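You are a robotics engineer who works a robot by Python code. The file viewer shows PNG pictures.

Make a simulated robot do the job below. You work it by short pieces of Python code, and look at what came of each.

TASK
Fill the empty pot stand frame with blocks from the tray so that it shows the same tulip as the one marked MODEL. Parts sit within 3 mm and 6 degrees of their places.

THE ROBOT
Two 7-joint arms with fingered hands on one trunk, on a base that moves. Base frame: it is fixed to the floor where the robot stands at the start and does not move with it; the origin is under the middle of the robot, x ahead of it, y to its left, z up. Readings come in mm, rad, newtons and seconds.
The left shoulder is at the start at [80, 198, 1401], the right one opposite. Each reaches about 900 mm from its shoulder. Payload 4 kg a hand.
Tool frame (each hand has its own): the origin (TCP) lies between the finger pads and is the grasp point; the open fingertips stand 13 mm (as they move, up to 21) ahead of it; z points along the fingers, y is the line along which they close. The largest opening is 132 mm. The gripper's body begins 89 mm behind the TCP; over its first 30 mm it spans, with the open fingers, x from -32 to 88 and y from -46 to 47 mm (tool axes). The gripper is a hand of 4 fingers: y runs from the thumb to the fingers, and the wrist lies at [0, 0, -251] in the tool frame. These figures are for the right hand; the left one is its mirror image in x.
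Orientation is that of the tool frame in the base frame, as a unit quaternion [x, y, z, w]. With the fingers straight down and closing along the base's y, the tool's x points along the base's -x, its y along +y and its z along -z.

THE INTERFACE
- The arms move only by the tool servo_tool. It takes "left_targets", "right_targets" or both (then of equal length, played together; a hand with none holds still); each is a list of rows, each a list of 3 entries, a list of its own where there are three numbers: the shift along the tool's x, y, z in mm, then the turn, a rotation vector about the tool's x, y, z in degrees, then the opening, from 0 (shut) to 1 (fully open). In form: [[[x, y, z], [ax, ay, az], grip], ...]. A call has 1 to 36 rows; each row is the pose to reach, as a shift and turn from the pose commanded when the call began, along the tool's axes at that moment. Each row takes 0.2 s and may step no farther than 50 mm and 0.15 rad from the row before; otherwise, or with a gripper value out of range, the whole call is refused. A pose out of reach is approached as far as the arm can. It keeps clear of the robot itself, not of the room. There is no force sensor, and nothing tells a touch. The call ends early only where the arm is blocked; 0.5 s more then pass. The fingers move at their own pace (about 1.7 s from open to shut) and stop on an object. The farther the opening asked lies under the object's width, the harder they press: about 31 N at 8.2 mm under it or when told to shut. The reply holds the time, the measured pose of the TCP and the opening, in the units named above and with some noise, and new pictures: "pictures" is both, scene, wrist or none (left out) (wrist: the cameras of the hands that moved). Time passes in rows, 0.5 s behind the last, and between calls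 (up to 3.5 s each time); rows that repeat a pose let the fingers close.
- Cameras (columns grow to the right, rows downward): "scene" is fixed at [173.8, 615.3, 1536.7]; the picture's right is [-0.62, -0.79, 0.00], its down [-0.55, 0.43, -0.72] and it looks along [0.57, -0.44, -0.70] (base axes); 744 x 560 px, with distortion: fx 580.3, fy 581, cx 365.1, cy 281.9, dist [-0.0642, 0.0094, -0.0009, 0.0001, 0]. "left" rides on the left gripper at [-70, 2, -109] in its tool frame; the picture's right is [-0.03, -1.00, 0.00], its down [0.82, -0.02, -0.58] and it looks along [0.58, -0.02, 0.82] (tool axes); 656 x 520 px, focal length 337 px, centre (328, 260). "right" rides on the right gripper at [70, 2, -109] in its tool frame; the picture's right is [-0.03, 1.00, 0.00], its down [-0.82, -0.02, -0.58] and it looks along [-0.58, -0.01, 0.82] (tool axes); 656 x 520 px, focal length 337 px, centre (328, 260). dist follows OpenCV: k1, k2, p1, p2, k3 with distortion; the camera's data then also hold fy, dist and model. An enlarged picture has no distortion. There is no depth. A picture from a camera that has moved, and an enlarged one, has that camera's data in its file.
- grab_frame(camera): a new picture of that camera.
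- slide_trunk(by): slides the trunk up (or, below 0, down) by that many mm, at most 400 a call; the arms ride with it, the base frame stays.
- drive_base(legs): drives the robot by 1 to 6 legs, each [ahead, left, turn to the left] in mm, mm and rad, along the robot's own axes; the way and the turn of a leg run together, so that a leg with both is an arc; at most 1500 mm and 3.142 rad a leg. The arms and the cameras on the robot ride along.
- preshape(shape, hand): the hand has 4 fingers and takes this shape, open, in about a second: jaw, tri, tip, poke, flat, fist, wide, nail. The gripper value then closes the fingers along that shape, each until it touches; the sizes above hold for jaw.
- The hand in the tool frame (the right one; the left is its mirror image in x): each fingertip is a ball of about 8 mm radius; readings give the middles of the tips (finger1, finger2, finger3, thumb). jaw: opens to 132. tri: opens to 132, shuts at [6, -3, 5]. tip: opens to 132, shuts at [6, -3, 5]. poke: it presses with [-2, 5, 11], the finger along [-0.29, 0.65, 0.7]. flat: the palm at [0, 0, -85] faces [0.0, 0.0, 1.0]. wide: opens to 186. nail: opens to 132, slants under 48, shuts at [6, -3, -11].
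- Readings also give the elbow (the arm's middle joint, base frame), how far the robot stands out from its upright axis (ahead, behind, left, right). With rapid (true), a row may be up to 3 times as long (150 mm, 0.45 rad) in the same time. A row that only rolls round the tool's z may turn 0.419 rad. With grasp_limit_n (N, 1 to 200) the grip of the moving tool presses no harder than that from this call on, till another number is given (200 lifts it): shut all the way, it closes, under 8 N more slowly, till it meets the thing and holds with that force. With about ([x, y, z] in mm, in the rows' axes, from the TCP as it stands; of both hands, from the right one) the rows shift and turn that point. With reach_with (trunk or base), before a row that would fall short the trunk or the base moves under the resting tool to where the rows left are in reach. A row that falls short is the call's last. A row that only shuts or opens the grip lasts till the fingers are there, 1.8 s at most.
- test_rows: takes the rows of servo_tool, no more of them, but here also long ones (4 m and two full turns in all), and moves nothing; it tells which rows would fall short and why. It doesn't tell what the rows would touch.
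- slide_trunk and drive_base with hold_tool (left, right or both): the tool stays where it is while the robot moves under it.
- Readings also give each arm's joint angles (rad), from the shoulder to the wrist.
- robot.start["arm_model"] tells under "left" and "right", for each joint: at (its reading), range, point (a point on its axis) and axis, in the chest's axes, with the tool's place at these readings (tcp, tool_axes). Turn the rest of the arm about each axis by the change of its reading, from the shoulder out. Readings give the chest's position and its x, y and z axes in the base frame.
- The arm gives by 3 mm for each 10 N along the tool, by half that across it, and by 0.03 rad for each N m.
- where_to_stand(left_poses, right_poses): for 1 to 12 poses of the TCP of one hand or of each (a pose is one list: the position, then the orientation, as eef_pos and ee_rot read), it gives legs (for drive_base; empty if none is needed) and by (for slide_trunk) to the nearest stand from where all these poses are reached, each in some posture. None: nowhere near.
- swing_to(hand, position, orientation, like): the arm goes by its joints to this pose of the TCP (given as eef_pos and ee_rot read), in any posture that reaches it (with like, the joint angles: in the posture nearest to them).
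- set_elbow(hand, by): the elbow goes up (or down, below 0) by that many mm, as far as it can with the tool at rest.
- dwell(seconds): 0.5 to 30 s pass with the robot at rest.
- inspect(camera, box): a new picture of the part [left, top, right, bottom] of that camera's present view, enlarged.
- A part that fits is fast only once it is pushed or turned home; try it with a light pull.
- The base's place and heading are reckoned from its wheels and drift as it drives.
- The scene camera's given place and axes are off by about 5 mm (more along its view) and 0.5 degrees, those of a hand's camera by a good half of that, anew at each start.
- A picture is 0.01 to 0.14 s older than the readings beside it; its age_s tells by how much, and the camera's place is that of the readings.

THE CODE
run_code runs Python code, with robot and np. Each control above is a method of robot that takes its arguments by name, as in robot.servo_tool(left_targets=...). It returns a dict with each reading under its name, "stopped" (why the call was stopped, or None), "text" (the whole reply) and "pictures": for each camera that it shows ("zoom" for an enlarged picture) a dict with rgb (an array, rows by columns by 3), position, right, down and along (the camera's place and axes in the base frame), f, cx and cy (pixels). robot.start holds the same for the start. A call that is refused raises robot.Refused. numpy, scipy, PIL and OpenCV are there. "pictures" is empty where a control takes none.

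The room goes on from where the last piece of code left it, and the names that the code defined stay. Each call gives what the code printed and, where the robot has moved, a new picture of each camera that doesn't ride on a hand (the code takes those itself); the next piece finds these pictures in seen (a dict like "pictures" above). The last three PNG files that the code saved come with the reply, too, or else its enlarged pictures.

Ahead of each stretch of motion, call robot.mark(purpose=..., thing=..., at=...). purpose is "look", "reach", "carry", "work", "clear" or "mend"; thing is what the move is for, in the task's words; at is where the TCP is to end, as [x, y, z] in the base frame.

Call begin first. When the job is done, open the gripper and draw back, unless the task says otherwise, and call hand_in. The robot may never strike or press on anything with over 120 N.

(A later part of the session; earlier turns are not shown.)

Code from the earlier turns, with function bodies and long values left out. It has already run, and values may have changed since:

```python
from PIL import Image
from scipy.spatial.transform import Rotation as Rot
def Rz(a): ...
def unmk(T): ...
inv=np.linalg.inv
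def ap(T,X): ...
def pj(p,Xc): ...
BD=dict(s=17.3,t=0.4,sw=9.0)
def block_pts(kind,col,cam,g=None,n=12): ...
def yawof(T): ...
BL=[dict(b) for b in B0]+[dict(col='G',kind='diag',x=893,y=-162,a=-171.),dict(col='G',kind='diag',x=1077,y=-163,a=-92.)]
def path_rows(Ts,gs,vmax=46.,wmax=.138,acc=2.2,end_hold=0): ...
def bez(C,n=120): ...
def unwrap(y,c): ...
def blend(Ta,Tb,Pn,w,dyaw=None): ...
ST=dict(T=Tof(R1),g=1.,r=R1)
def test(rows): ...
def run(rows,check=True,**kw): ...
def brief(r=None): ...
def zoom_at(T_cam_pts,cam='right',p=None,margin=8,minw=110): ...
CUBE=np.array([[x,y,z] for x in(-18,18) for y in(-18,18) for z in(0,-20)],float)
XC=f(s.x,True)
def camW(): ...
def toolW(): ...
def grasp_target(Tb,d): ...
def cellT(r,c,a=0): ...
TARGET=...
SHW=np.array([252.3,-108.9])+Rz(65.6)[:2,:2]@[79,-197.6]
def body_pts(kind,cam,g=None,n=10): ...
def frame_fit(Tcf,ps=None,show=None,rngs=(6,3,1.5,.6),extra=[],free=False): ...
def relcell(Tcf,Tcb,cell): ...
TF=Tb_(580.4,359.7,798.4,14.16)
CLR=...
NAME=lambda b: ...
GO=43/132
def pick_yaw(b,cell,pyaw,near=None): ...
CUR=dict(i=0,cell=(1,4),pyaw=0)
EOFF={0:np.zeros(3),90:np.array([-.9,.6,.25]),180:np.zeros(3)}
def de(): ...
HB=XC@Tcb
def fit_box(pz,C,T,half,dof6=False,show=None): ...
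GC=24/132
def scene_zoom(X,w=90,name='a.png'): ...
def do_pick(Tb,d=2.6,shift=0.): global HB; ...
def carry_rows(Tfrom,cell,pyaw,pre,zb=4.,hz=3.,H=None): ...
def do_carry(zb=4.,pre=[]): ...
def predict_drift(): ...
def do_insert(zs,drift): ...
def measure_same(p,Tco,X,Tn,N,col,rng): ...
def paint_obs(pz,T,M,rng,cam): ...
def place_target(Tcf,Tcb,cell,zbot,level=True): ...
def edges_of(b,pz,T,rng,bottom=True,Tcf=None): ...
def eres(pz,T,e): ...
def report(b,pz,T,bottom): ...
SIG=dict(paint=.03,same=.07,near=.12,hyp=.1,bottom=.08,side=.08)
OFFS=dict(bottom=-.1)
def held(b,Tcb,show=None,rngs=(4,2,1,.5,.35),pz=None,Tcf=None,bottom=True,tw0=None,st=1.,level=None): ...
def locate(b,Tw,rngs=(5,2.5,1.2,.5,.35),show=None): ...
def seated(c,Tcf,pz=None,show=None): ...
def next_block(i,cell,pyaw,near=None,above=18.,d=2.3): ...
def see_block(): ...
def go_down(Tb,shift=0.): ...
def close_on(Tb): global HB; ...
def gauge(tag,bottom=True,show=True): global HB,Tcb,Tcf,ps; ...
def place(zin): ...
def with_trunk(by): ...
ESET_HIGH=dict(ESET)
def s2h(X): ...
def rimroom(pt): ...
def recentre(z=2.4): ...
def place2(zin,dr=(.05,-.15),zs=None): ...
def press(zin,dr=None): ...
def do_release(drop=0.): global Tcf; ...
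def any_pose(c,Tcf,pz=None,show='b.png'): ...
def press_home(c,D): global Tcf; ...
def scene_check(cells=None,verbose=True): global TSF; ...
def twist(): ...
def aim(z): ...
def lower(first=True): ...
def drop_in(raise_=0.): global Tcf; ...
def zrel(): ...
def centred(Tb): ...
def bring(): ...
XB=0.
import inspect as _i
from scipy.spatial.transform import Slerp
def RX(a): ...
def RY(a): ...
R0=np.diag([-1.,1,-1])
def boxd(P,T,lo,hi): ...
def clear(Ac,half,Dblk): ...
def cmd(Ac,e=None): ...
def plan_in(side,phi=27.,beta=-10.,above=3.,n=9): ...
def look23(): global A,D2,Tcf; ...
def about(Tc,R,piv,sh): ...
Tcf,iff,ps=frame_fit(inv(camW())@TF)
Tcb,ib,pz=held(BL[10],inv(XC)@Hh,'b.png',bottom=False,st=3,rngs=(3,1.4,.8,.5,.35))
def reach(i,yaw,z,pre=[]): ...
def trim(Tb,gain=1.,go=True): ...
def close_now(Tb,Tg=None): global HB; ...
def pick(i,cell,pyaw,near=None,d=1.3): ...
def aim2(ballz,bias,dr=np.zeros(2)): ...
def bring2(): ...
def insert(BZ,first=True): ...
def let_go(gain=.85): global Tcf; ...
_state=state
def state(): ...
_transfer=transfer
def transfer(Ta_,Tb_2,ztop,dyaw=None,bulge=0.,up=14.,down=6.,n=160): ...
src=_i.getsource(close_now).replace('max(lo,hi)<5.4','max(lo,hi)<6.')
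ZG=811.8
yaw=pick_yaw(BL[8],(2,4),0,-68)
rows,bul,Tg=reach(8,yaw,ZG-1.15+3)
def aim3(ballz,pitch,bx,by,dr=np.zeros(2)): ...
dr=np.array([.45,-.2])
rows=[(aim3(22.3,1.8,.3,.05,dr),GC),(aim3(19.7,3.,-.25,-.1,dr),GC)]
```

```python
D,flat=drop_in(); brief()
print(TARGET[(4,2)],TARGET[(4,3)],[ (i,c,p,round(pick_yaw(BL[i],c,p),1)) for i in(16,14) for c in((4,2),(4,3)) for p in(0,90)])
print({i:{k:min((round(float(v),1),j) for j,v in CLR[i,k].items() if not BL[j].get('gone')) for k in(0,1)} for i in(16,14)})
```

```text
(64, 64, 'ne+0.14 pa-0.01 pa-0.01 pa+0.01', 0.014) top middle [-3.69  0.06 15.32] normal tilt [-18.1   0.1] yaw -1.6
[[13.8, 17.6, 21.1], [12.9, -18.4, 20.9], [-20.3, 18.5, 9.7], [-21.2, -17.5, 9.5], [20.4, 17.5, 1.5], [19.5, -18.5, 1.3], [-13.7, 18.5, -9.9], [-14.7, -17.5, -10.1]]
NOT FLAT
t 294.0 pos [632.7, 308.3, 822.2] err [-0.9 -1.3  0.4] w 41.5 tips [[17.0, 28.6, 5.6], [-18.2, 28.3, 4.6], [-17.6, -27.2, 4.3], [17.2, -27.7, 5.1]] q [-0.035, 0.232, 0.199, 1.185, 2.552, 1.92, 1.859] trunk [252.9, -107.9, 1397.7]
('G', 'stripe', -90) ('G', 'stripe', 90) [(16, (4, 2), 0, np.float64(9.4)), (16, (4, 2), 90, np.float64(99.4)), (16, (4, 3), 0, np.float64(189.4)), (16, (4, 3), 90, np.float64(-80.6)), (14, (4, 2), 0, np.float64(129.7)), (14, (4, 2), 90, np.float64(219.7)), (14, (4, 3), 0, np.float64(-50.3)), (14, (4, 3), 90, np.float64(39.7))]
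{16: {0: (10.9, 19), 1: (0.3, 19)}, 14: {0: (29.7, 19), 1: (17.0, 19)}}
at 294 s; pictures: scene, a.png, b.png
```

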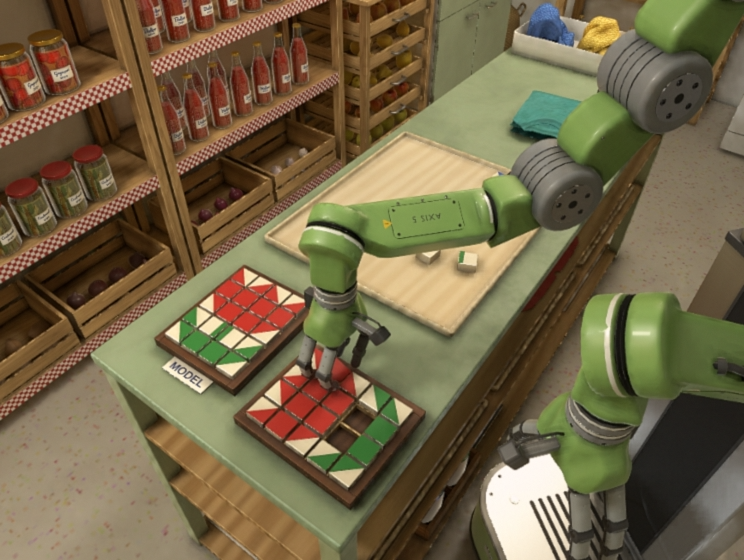

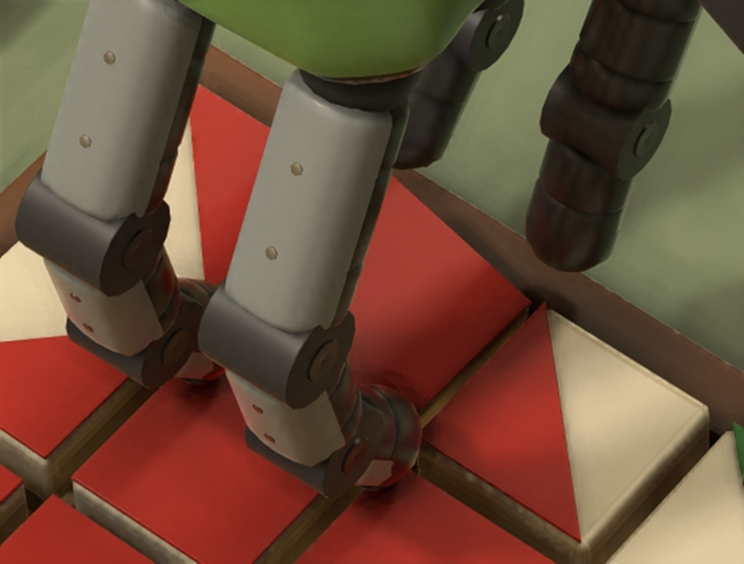

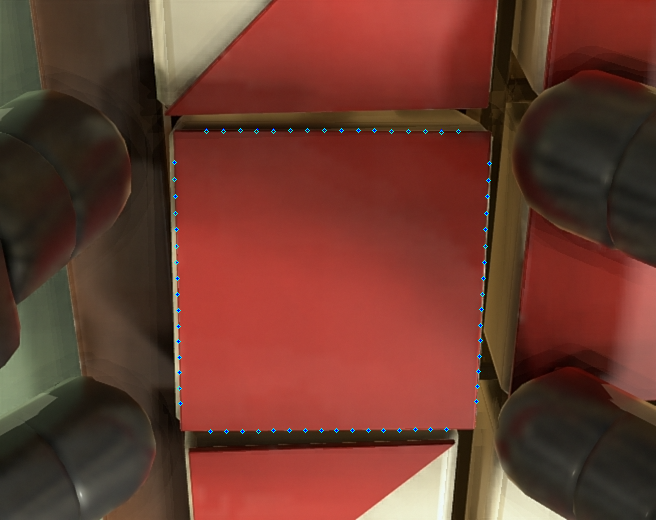

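```python
CELL=(2,4); C0=cellT(*CELL)
ST['p']=robot.grab_frame(camera='right')['pictures']['right']
Tcf,iff,ps=frame_fit(inv(camW())@TF); D2=any_pose(CELL,Tcf); A=inv(Tcf@C0)@inv(XC)
def go_to(An,A_=None):
    return ST['T']@inv(A if A_ is None else A_)@An
def balls(Ac,h=25.): return ap(Ac,[[sx*18,sy*h,5] for sx in(-1,1) for sy in(1,-1)])
print('now',balls(A,28).round(1).tolist())
A1=np.eye(4); A1[:3,:3]=RX(3)@RY(7)@Rz(-.8)@R0; mid=np.array([-18.,0,5]); A1[:3,3]=np.array([10.6,-.45,0])-A1[:3,:3]@mid
A1[2,3]+=20.0-balls(A1)[0,2]; print('pinch',balls(A1).round(1).tolist(),'in block',ap(inv(D2),balls(A1)[:2]).round(1).tolist())
Ah=np.eye(4); Ah[:3,:3]=Slerp([0,1],Rot.from_matrix([A[:3,:3],A1[:3,:3]]))(.55).as_matrix(); Ah[:3,3]=.45*ap(A,mid)+.55*ap(A1,mid)+[0,0,1.6]-Ah[:3,:3]@mid
rows1=[(go_to(Ah),GO),(go_to(A1),GO)]
fut=[]
for ph in (7,14,21,25):
    Af=np.eye(4); Af[:3,:3]=RX(3+3*(ph==25))@RY(ph)@R0; Af[:3,3]=ap(A1,mid)+[3,0,1]-Af[:3,:3]@mid; fut.append((go_to(Af),GC))
print(test(rows1+fut)[:400])
```

```text
(64, 64, 'ne+0.14 pa-0.01 pa-0.01 pa+0.01', 0.013) top middle [-3.68  0.06 15.31] normal tilt [-18.2   0.1] yaw -1.6
[[13.8, 17.6, 21.1], [12.9, -18.4, 20.9], [-20.3, 18.5, 9.7], [-21.2, -17.5, 9.5], [20.4, 17.5, 1.5], [19.5, -18.5, 1.3], [-13.7, 18.5, -9.9], [-14.6, -17.5, -10.1]]
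now [[14.6, 26.9, 20.1], [16.0, -29.0, 17.4], [-21.4, 26.0, 20.1], [-20.0, -29.9, 17.4]]
pinch [[10.9, 24.5, 20.0], [10.3, -25.4, 17.5], [-24.8, 24.8, 24.4], [-25.5, -25.1, 21.9]] in block [[14.7, 24.9, -0.1], [14.6, -25.1, -2.4]]
every row is in reach
at 294 s; pictures: scene, b.png
```

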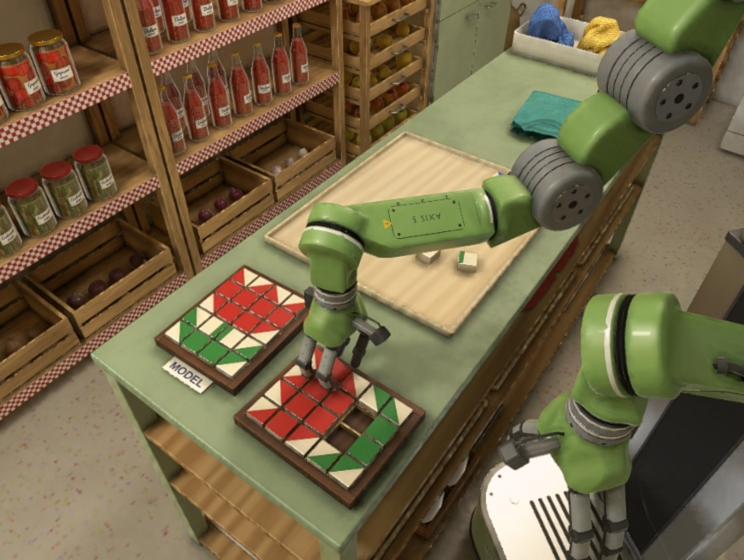

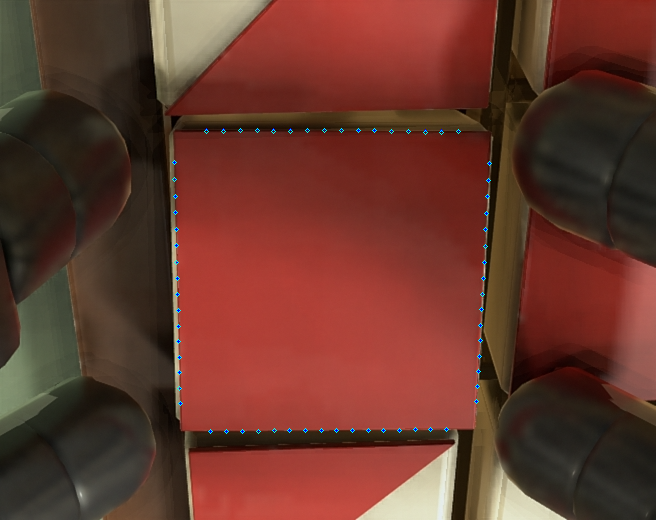

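```python
for T,_ in rows1: T[:3,3]+=TF[:3,:3]@np.array([.4,.2,0])
robot.mark(purpose='mend',thing=NAME(BL[8]),at=rows1[-1][0][:3,3].round(1).tolist())
run(rows1,check=False); brief()
def look(Hh=None):
    global Tcf,D2,A,Tcb
    Tcf,iff,ps=frame_fit(inv(camW())@TF); A=inv(Tcf@C0)@inv(XC)
    g=Tcf@C0@D2 if Hh is None else inv(XC)@Hh
    Tcb,ib,pz=held(BL[CUR['i']],g,'b.png',bottom=False,st=4,rngs=(3,1.4,1.4,.8,.5,.35)); D2=inv(Tcf@C0)@Tcb
    print('frame',unmk(camW()@Tcf)[[0,1,2,5]].round(1),iff[:2],ib,'tilt',np.degrees(D2[:2,2]).round(1),'yaw',round(unwrap(yawof(D2)*4,0)/4,2))
    print('bottom corners',ap(D2,[[x,y,-20.6] for x in(18,-18) for y in(18,-18)]).round(2).tolist())
    print('tips',balls(A).round(1).tolist(),'in block',ap(inv(D2),balls(A)[:2]).round(1).tolist())
    scene_zoom(ap(TF,C0[:3,3]+[0,0,11]),w=80)
look()
```

```text
t 294.9 pos [629.3, 308.7, 824.3] err [-0.5 -1.4  0.3] w 43.9 tips [[17.7, 29.3, 4.8], [-17.7, 29.8, 5.2], [-17.7, -29.1, 4.9], [17.4, -29.0, 4.9]] q [0.01, 0.291, 0.187, 1.115, 2.615, 1.986, 1.826] trunk [253.3, -107.6, 1397.7]
Traceback (most recent call last):
  File "code122", line 13, in <module>
    look()
    ~~~~^^
  File "code122", line 8, in look
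    Tcb,ib,pz=held(BL[CUR['i']],g,'b.png',bottom=False,st=4,rngs=(3,1.4,1.4,.8,.5,.35)); D2=inv(Tcf@C0)@Tcb
              ~~~~^^^^^^^^^^^^^^^^^^^^^^^^^^^^^^^^^^^^^^^^^^^^^^^^^^^^^^^^^^^^^^^^^^^^^
  File "code65", line 9, in held
    E,N=edges_of(b,pz,T,rng,bottom,Tcf)
        ~~~~~~~~^^^^^^^^^^^^^^^^^^^^^^^
  File "code64", line 16, in edges_of
    side=(np.abs(Mb[2][:,2])<.3)&~Mb[4]; bot=Mb[4]&bottom
                                 ^^^^^^
TypeError: ufunc 'invert' not supported for the input types, and the inputs could not be safely coerced to any supported types according to the casting rule ''safe''
at 295 s; pictures: scene, 1008_zoom.png, 1009_zoom.png, 1010_zoom.png
```

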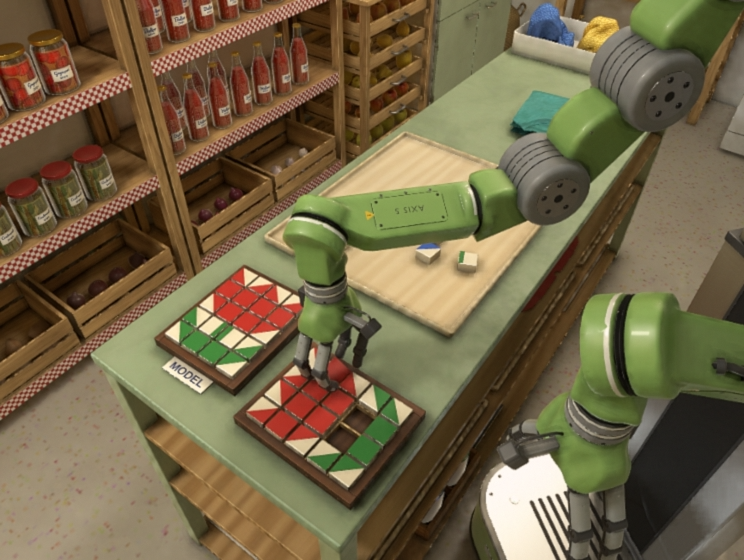

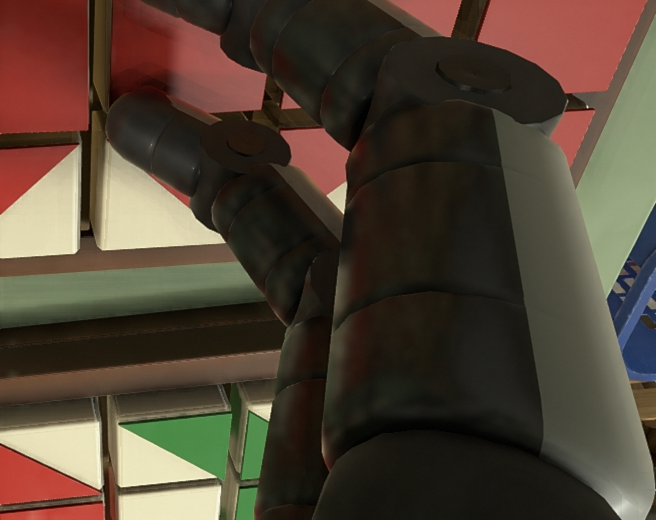

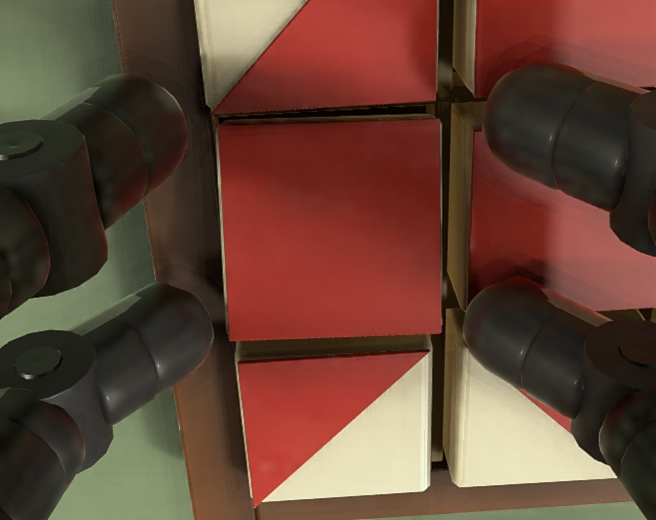

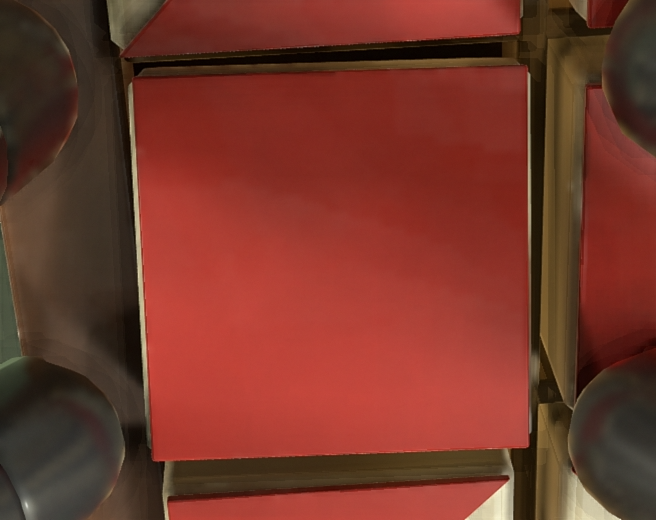

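```python
s=_i.getsource(edges_of)
s2=s.replace("    side=(np.abs(Mb[2][:,2])<.3)&~Mb[4];","    if len(Mb[0])==0: return out,len(M[0])\n    side=(np.abs(Mb[2][:,2])<.3)&~Mb[4];")
exec(s2); look()
```

```text
frame [581.6 359.3 798.   14. ] (100, 0.016) (64, 64, 'ne+0.00 pa+0.00 pa+0.00 pa+0.00', 0.011) tilt [-17.6   0.4] yaw -1.59
bottom corners [[20.23, 17.47, 1.52], [19.26, -18.51, 1.44], [-14.01, 18.43, -9.56], [-14.98, -17.56, -9.64]]
tips [[12.3, 25.3, 20.2], [11.4, -24.6, 17.6], [-23.5, 25.7, 24.4], [-24.3, -24.2, 21.8]] in block [[16.0, 25.7, -0.3], [15.7, -24.3, -2.9]]
at 295 s; pictures: b.png, a.png
```

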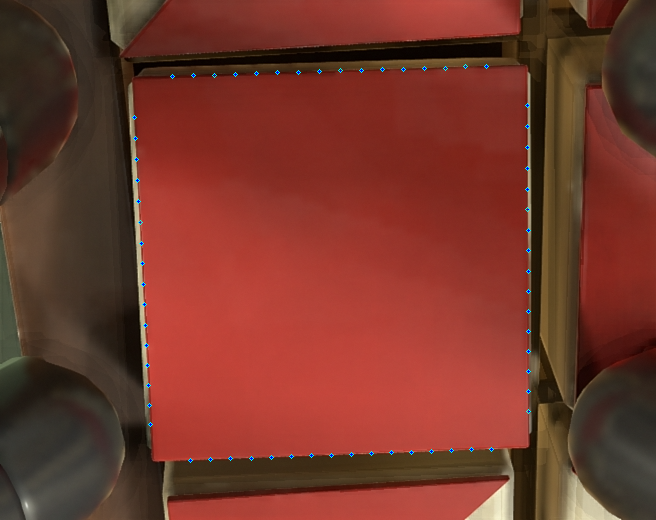

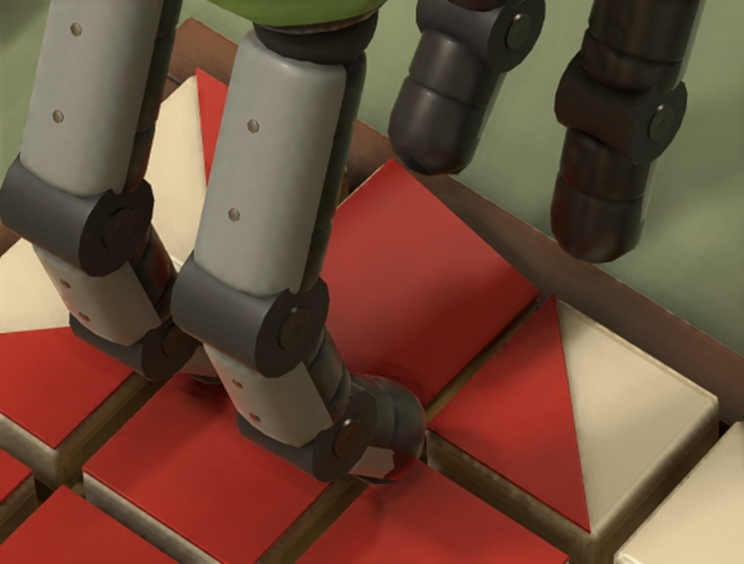

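```python
run([(ST['T'],GC),(ST['T'],GC)],check=False,grasp_limit_n=8); brief(); look()
```

```text
t 296.8 pos [629.4, 309.9, 825.5] err [-0.4 -0.2  1.5] w 25.4 tips [[18.4, 18.9, 4.8], [-18.5, 24.7, 6.2], [-18.4, -23.8, 5.4], [18.7, -19.3, 5.0]] q [0.009, 0.291, 0.188, 1.117, 2.615, 1.984, 1.826] trunk [251.7, -108.7, 1397.8]
frame [582.1 359.3 798.3  14.2] (96, 0.014) (52, 64, 'ne-0.01 pa+0.00 pa+0.00 pa-0.00', 0.01) tilt [-17.6   0.3] yaw -0.05
bottom corners [[19.75, 18.39, 1.3], [19.66, -17.6, 1.48], [-14.52, 18.42, -9.75], [-14.6, -17.58, -9.57]]
tips [[11.9, 25.7, 21.9], [11.0, -24.3, 19.1], [-23.8, 26.1, 26.0], [-24.8, -23.8, 23.2]] in block [[16.9, 25.1, 1.4], [15.1, -24.8, -1.2]]
at 297 s; pictures: scene, b.png, a.png
```

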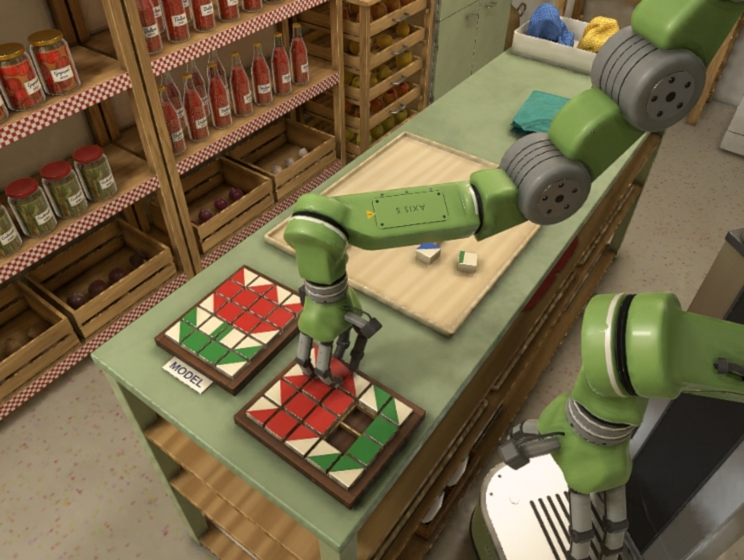

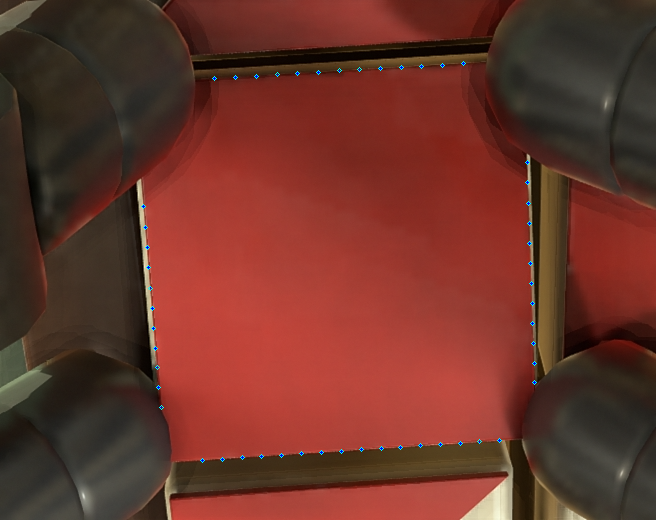

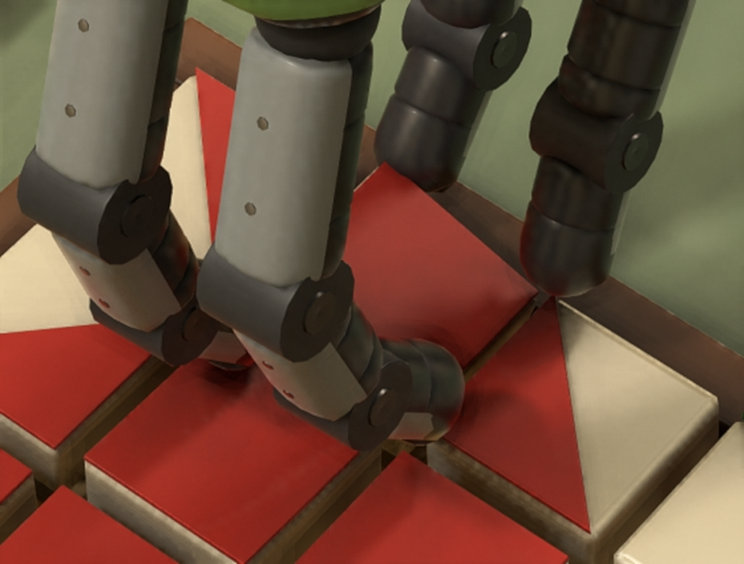

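```python
Hh=inv(A)@D2; pm=balls(A)[:2].mean(0); rows=[]
for a,sh in [(3,[.6,-.1,1.6]),(8,[1.65,-.25,2.0]),(12,[2.45,-.3,2.1])]:
    M=np.eye(4); M[:3,:3]=RY(a); M[:3,3]=pm+sh-RY(a)@pm; rows.append((go_to(M@A),GC))
robot.mark(purpose='mend',thing=NAME(BL[8]),at=rows[-1][0][:3,3].round(1).tolist())
run(rows); brief()
Tcf,iff,ps=frame_fit(inv(camW())@TF); scene_zoom(ap(TF,C0[:3,3]+[0,0,11]),w=80)
look(Hh)
```

```text
t 297.9 pos [634.2, 310.8, 829.5] err [ 0.1 -0.1 -0. ] w 23.7 tips [[18.4, 18.9, 4.8], [-17.5, 20.9, 6.2], [-18.2, -20.3, 5.7], [18.7, -19.3, 5.0]] q [0.098, 0.473, 0.124, 0.89, 2.717, 2.072, 1.696] trunk [253.2, -108.3, 1397.6]
frame [580.3 358.9 798.6  14.2] (86, 0.014) (49, 64, 'ne-0.03 ne+0.03 pa+0.00 pa-0.00', 0.011) tilt [-0.3 12.1] yaw 0.05
bottom corners [[17.76, 16.4, -8.94], [17.75, -18.78, -1.31], [-18.24, 16.37, -9.1], [-18.25, -18.81, -1.47]]
tips [[14.4, 24.6, 21.4], [12.8, -25.3, 19.0], [-19.7, 25.1, 33.1], [-21.3, -24.8, 30.7]] in block [[14.7, 19.6, 10.8], [13.1, -28.7, -2.2]]
at 298 s; pictures: scene, b.png, a.png
```

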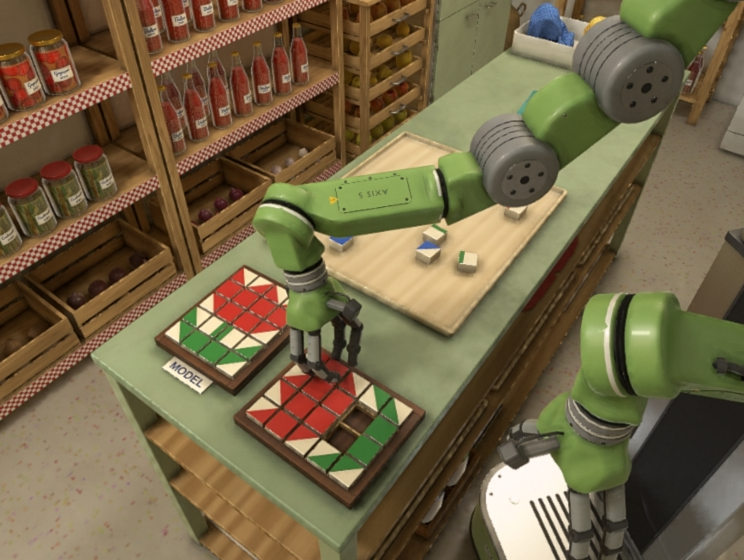

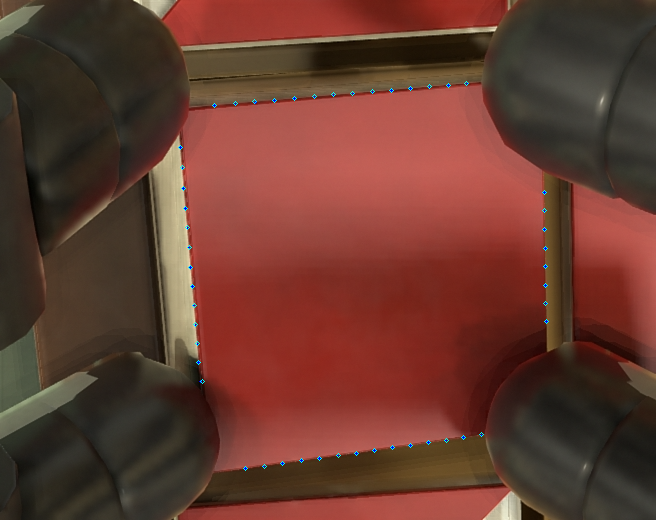

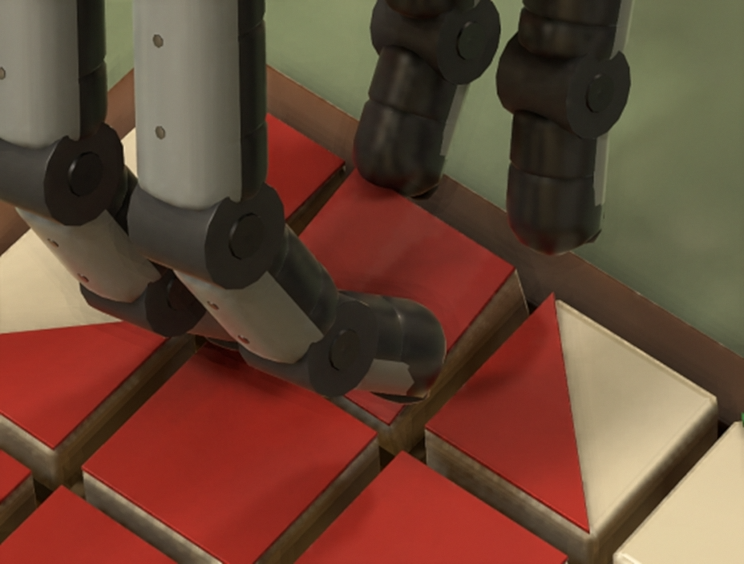

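```python
D,flat=drop_in(); brief()
```

```text
(64, 64, 'ne-0.05 ne+0.06 pa+0.00 pa-0.00', 0.01) top middle [-0.44  3.11 15.11] normal tilt [-0.8 12. ] yaw 0.1
[[17.6, 20.7, 11.6], [17.5, -14.5, 19.1], [-18.4, 20.7, 11.1], [-18.5, -14.5, 18.6], [17.9, 16.4, -8.6], [17.8, -18.8, -1.1], [-18.1, 16.4, -9.2], [-18.2, -18.8, -1.6]]
NOT FLAT
t 299.0 pos [634.3, 311.3, 829.8] err [0.2 0.4 0.3] w 43.8 tips [[17.9, 30.0, 5.3], [-18.2, 29.7, 5.6], [-18.1, -29.8, 5.4], [18.4, -30.2, 5.1]] q [0.096, 0.473, 0.124, 0.89, 2.716, 2.072, 1.696] trunk [253.1, -108.0, 1397.6]
at 299 s; pictures: scene, a.png, b.png
```

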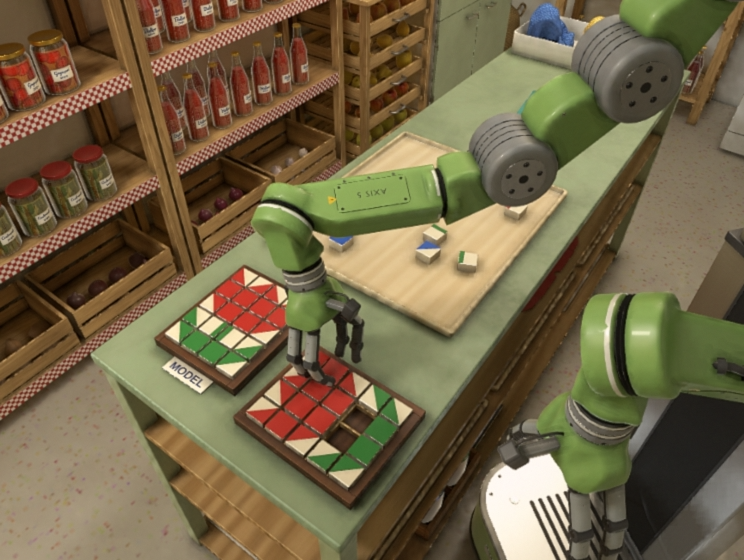

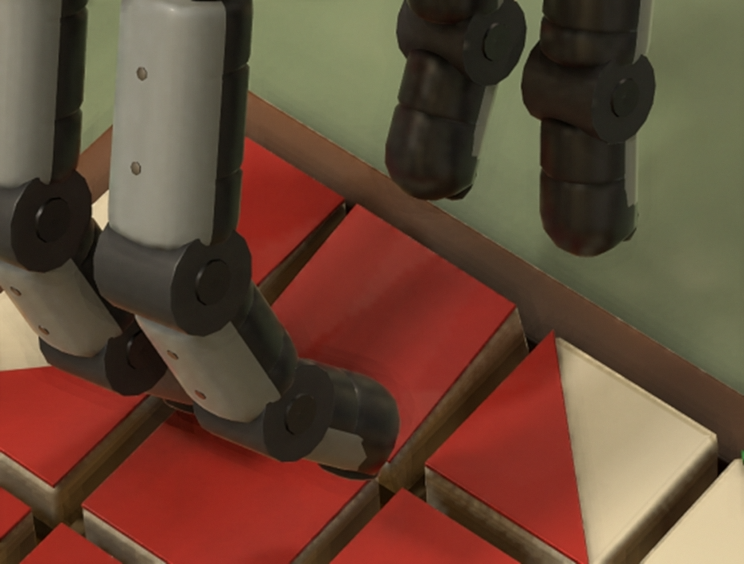

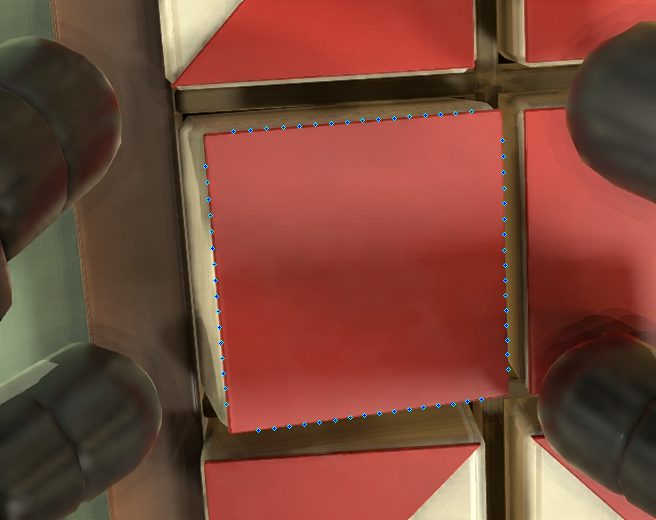

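```python
A=inv(Tcf@C0)@inv(XC); tip=balls(A,29.5)[1]; print(tip)
tg=np.array([3.,-9.,20.2]); zt=30.5
Pn=np.vstack([bez([tip,[tip[0],tip[1],zt+2],[tg[0],tg[1]-6,zt+3],[tg[0],tg[1],zt-1.5]],50)[:-1],np.linspace([tg[0],tg[1],zt-1.5],tg,12)])
Ts=[]
for p_ in Pn:
    An=A.copy(); An[:3,3]+=p_-tip; Ts.append(go_to(An))
rows=[(T,GO) for T,_ in path_rows(Ts,0,vmax=np.r_[np.full(49,8.),np.full(12,4.)],acc=1.)]
for T,_ in rows:
    An=A@inv(ST['T'])@T; b_=balls(An,29.5)[1]; print(b_.round(1),round(float(boxd(b_,D,[-18,-18,-20.6],[18,18,0])-8.9),1))
robot.mark(purpose='mend',thing=NAME(BL[8]),at=rows[-1][0][:3,3].round(1).tolist())
run(rows); brief()
Tcf,iff,ps=frame_fit(inv(camW())@TF); A=inv(Tcf@C0)@inv(XC); print('tip',balls(A,29.5)[1].round(1),'frame',unmk(camW()@Tcf)[[0,1,2,5]].round(1))
scene_zoom(ap(TF,C0[:3,3]+[0,0,11]),w=80); D=any_pose(CELL,Tcf)
```

```text
[ 12.83714983 -29.31326738  19.45795672]
[ 12.5 -28.8  23.4] 6.1
[  9.8 -24.5  29.3] 5.5
[  6.  -17.9  31.4] 4.0
[  3.2 -10.6  30. ] 2.7
[ 3.  -9.  26.2] -0.6
[ 3.  -9.  22.2] -4.5
[ 3.  -9.  20.2] -6.5
t 300.6 pos [619.4, 328.7, 831.9] err [-0.1  0.6  1.6] w 43.8 tips [[17.9, 30.0, 5.3], [-18.2, 29.7, 5.6], [-18.1, -29.8, 5.4], [18.4, -30.2, 5.1]] q [0.056, 0.518, 0.101, 0.853, 2.744, 2.035, 1.754] trunk [253.0, -108.2, 1397.7]
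tip [ 3.  -9.5 21.7] frame [582.  358.2 797.   14.2]
(53, 64, 'ne+0.05 pa-0.00 pa-0.00 pa+0.00', 0.009) top middle [-0.16  0.56 11.41] normal tilt [ 0.3 -0. ] yaw 0.0
[[17.8, 18.6, 11.3], [17.9, -17.4, 11.3], [-18.2, 18.5, 11.5], [-18.1, -17.5, 11.5], [17.7, 18.6, -9.4], [17.8, -17.4, -9.4], [-18.3, 18.6, -9.2], [-18.2, -17.4, -9.2]]
at 301 s; pictures: scene, a.png, b.png
```

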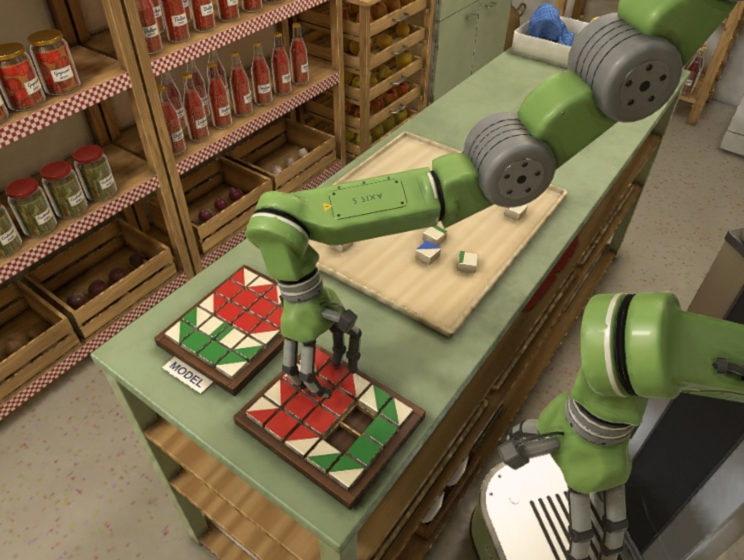

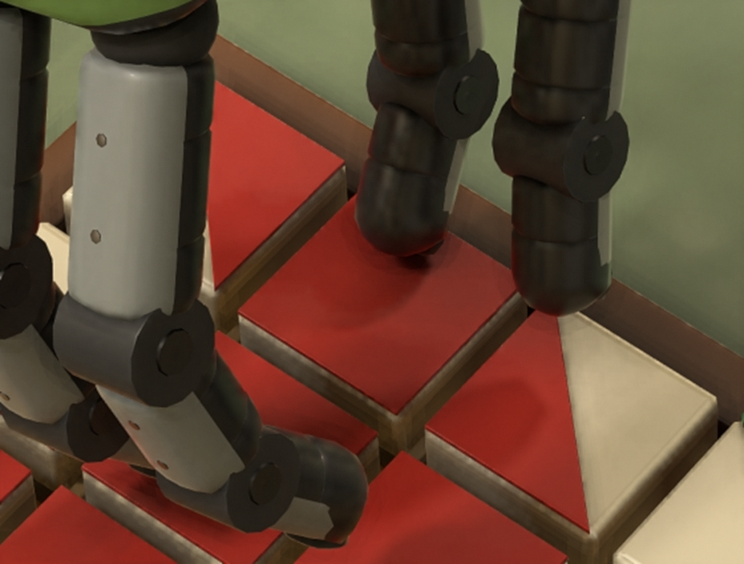

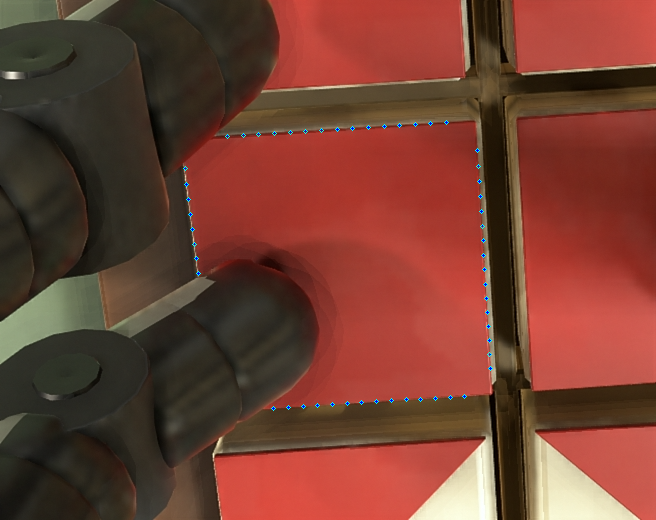

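```python
LEAN=3.4
def centred(Tb):
    Tg,dp,dy=grasp_target(Tb,CUR['d']); H=inv(toolW())@Tb
    return abs(H[0,3]-XB)<.5 and abs(H[1,3])<1.2 and 3.68<H[2,3]<4.45 and abs(dy)<.9
def trim(Tb,gain=1.,gz=1.):
    Tg,dp,dy=grasp_target(Tb,CUR['d']); assert np.abs(dp).max()<6 and abs(dy)<4
    Tg[:2,3]-=(1-gain)*dp[:2]; Tg[2,3]-=(1-gz)*dp[2]
    run([(Tg,ST['g'])],check=False); return see_block()
def pick(i,cell,pyaw,near=None,d=.65):
    Tb=next_block(i,cell,pyaw,near=near,above=2.5,d=d)
    for k in range(3):
        if centred(Tb): break
        Tb=trim(Tb,*((.9,1.) if k==0 else (.75,.75)))
    CUR['Tb']=Tb; assert centred(Tb); close_now(Tb)
XB=.15
pick(16,(4,2),90); brief()
```

```text
pick yaw 99.4 room (10.9, 19) rows 16 bulge 0
block 16 in tool [-4.66  0.06  6.56] turn -0.71 cmd-map [-0.8  4.2] z 811.5 48 48 0.007
block 16 in tool [-1.04 -0.22  3.94] turn -0.31 cmd-map [-0.6  4.6] z 811.6 48 48 0.007
block 16 in tool [-0.42  0.34  4.41] turn 0.14 cmd-map [-1.   4.5] z 811.2 48 48 0.008
block 16 in tool [ 0.26 -0.11  3.7 ] turn 0.01 cmd-map [-0.7  4. ] z 811.7 48 48 0.007
gripped: width 32.3 tips [24.1 24.6 22.7 22.7] 4.8 in tool [0.46 0.4  3.41] [ 0.14  0.87 -0.06] (40, 48, 'pa+0.00 pa-0.02 pa-0.02 ne-0.05 bo+0.05 si+0.12 si+0.11', 0.01) top at the pairs 4.71 2.03
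t 306.9 pos [790.7, -54.1, 810.4] err [-0.1 -1.4 -0.2] w 32.3 tips [[17.9, 24.1, 5.0], [-18.3, 24.6, 4.6], [-17.7, -22.7, 5.0], [17.7, -22.7, 4.5]] q [0.904, -0.332, 0.606, 1.335, 2.435, 1.974, -0.56] trunk [253.3, -109.4, 1397.5]
at 307 s; pictures: scene, b.png, c.png
```

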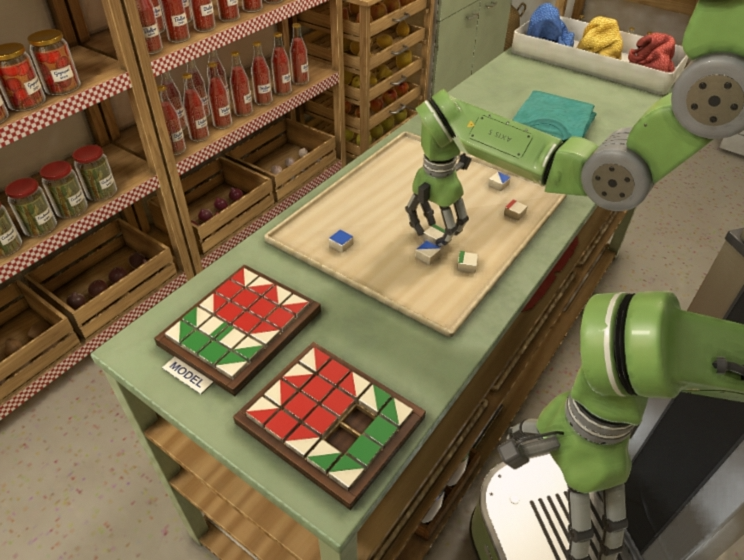

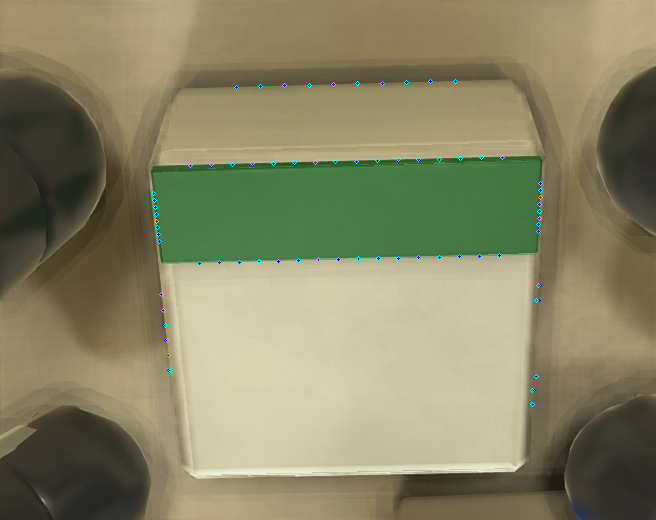

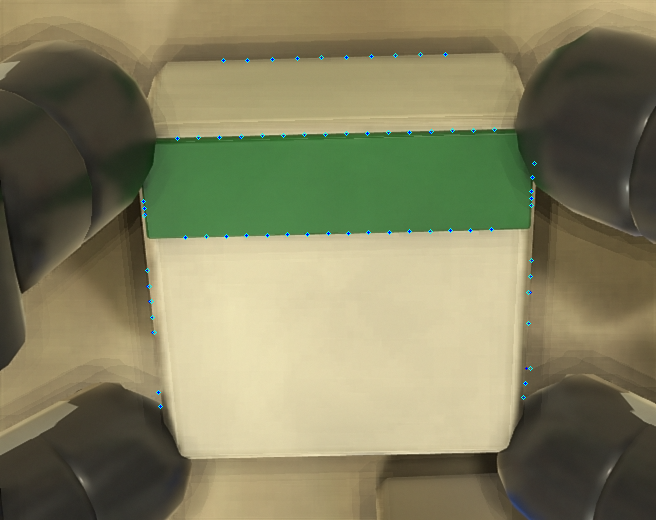

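```python
EOFF[90]=np.array([-.9,.5,.1])
do_carry(3.); gauge('over',show=False); ST['st']=state(); print(SIG,OFFS)
```

```text
carry rows 17 bulge 0
t 310.6 pos [537.5, 369.1, 824.7] err [-0.5 -0.5 -0.6] w 32.2 tips [[17.8, 23.0, 4.7], [-18.3, 24.6, 4.6], [-17.7, -22.7, 5.0], [17.7, -22.7, 4.5]] q [-0.281, 0.368, 0.267, 0.887, 2.555, 1.85, 0.593] trunk [252.7, -108.4, 1396.6]
over bottom [-1.34  2.63  0.02] tilt [-0.54 -3.53] yaw -0.32 | in tool [-0.69  0.48  5.92] (43, 48, 'pa-0.02 pa+0.01 pa+0.00 ne-0.26 bo-0.05 si+0.03', 0.01) | frame [581.6 359.4 796.1  14.2] (86, 0.013, [0.1, 0.09, 0.09, 0.07, 0.06, 0.04])
16 over actual-cmd [-2.33  0.75 -0.41 -0.29  0.11 -0.09]
   low corners [[16.56, -15.44, -0.93], [-19.44, -15.22, -1.25]] high corners [[16.76, 20.49, 1.29], [-19.24, 20.71, 0.97]] tips z [21.6 21.5 21.5 21.4]
{'paint': 0.03, 'same': 0.07, 'near': 0.12, 'hyp': 0.1, 'bottom': 0.08, 'side': 0.08} {'bottom': -0.1}
at 311 s; pictures: scene, b.png
```

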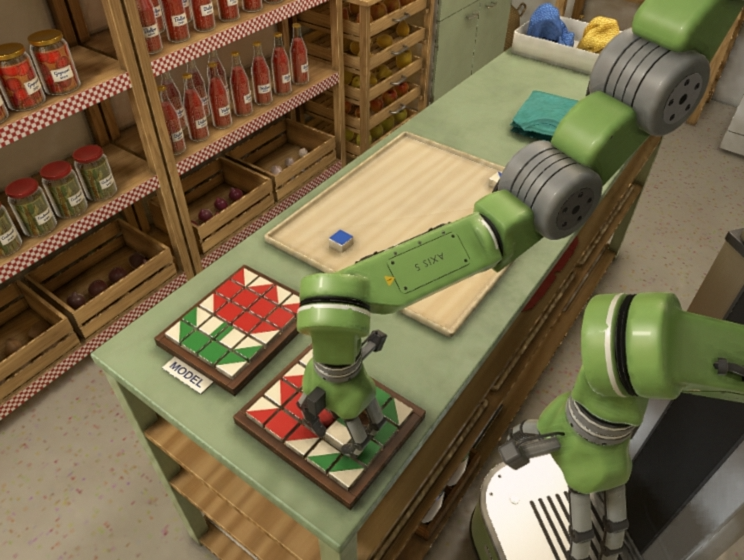

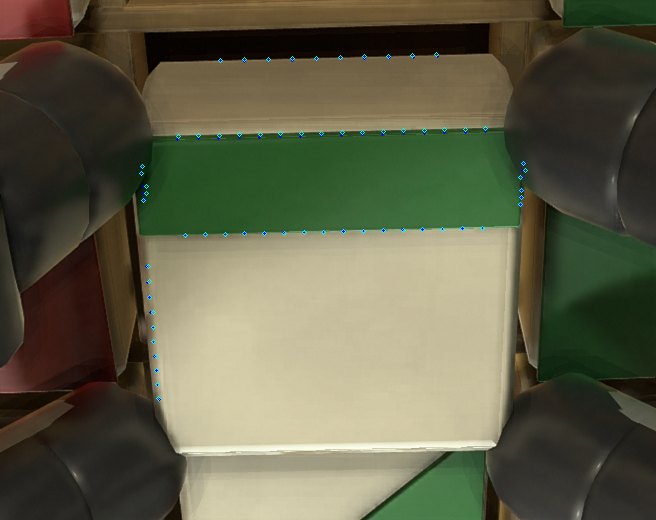

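```python
pz=zoom_at(ap(Tcb,CUBE),margin=12)
im=pz['rgb'].astype(float); im=(255*(im/255)**.7).astype(np.uint8)
Image.fromarray(im).resize((1312,1040),Image.BICUBIC).save('a.png')
```

```text
at 311 s; pictures: a.png
```

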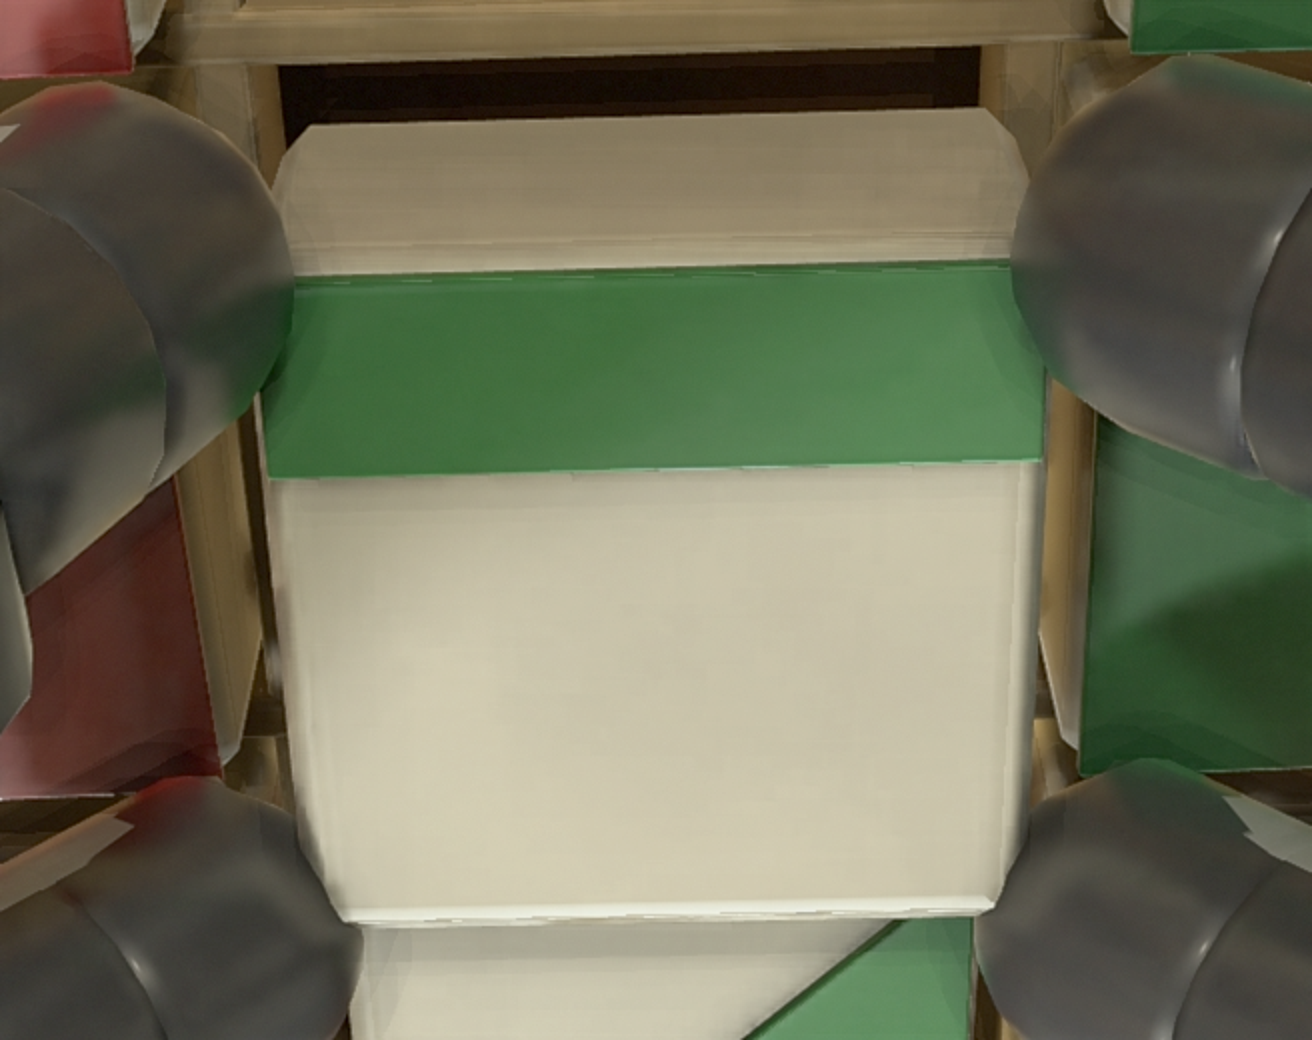

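```python
s=_i.getsource(block_pts).replace("np.linspace(.25,.75,n//2)","(np.linspace(.7,.93,n//2) if i==0 else np.linspace(.07,.3,n//2))"); exec(s)
from scipy.ndimage import map_coordinates, gaussian_filter1d
_edges_of=edges_of; SIG['far']=.12
def edges_of(b,pz,T,rng,bottom=True,Tcf=None):
    out,N=_edges_of(b,pz,T,rng,bottom,Tcf)
    if b['kind']=='stripe' and rng<1.5 and FAR[0]:
        cam=inv(T)[:3,3]; Mb=body_pts('stripe',cam); k=np.where(~Mb[4]&(np.abs(Mb[1][:,0])*0+np.abs(Mb[0][:,0]+17)<1.5)&(np.abs(Mb[0][:,1])<12))[0]
        if len(k) and not any(e[0]=='side' and e[1][:,0].max()<-15 for e in out):
            X=Mb[0][k]; u=pj(pz,ap(T,X)); tn=pj(pz,ap(T,X+Mb[1][k]))-u; sc=np.linalg.norm(tn,axis=1).mean(); tn/=np.linalg.norm(tn,axis=1)[:,None]
            n=np.c_[-tn[:,1],tn[:,0]]; n*=np.sign(((pj(pz,ap(T,X+Mb[2][k]))-u)*n).sum(1))[:,None]
            L=pz['rgb'].astype(float).mean(2); ss=np.arange(-.7*sc,.7*sc,.25); m=[]; ok=[]
            for j in range(len(k)):
                P=u[j]+ss[:,None,None]*n[j]+np.linspace(-10,10,21)[None,:,None]*tn[j]; pr=map_coordinates(L,[P[...,1],P[...,0]],order=1).mean(1)
                g=gaussian_filter1d(pr,3,order=1); q=np.argmin(g); m.append(u[j]+ss[q]*n[j]); ok.append(g[q]<-1.2 and 2<q<len(ss)-3)
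            ok=np.array(ok)
            if ok.sum()>=4: out.append(('far',X[ok],np.array(m)[ok],n[ok]))
    return out,N
HB0=np.eye(4)
Hg=HB.copy(); Hg[:3,3]=[.46,.4,3.41]
for far in(False,True):
    FAR=[far]
    T,ib,_=held(BL[16],inv(XC)@Hg,'b.png',Tcf=Tcf,st=1.5,rngs=(1.4,1,.5,.35)); H=XC@T
    bot,tilt,ey,_=relcell(Tcf,T,(4,2)); print(ib,H[:3,3].round(2),'bottom',bot.round(2),tilt.round(2),round(ey,2))
```

```text
(48, 48, 'pa-0.00 pa-0.00 pa-0.01 ne-0.05 bo+0.01 si+0.07 si+0.02', 0.007) [0.61 0.16 3.44] bottom [-1.3   1.67  2.52] [ 0.25 -4.43] 0.0
(57, 48, 'pa-0.00 pa-0.03 pa-0.03 ne-0.11 bo+0.19 si+0.05 fa+0.45', 0.009) [0.48 0.16 3.76] bottom [-1.18  1.51  2.18] [-0.08 -3.65] -0.13
at 311 s; pictures: b.png
```

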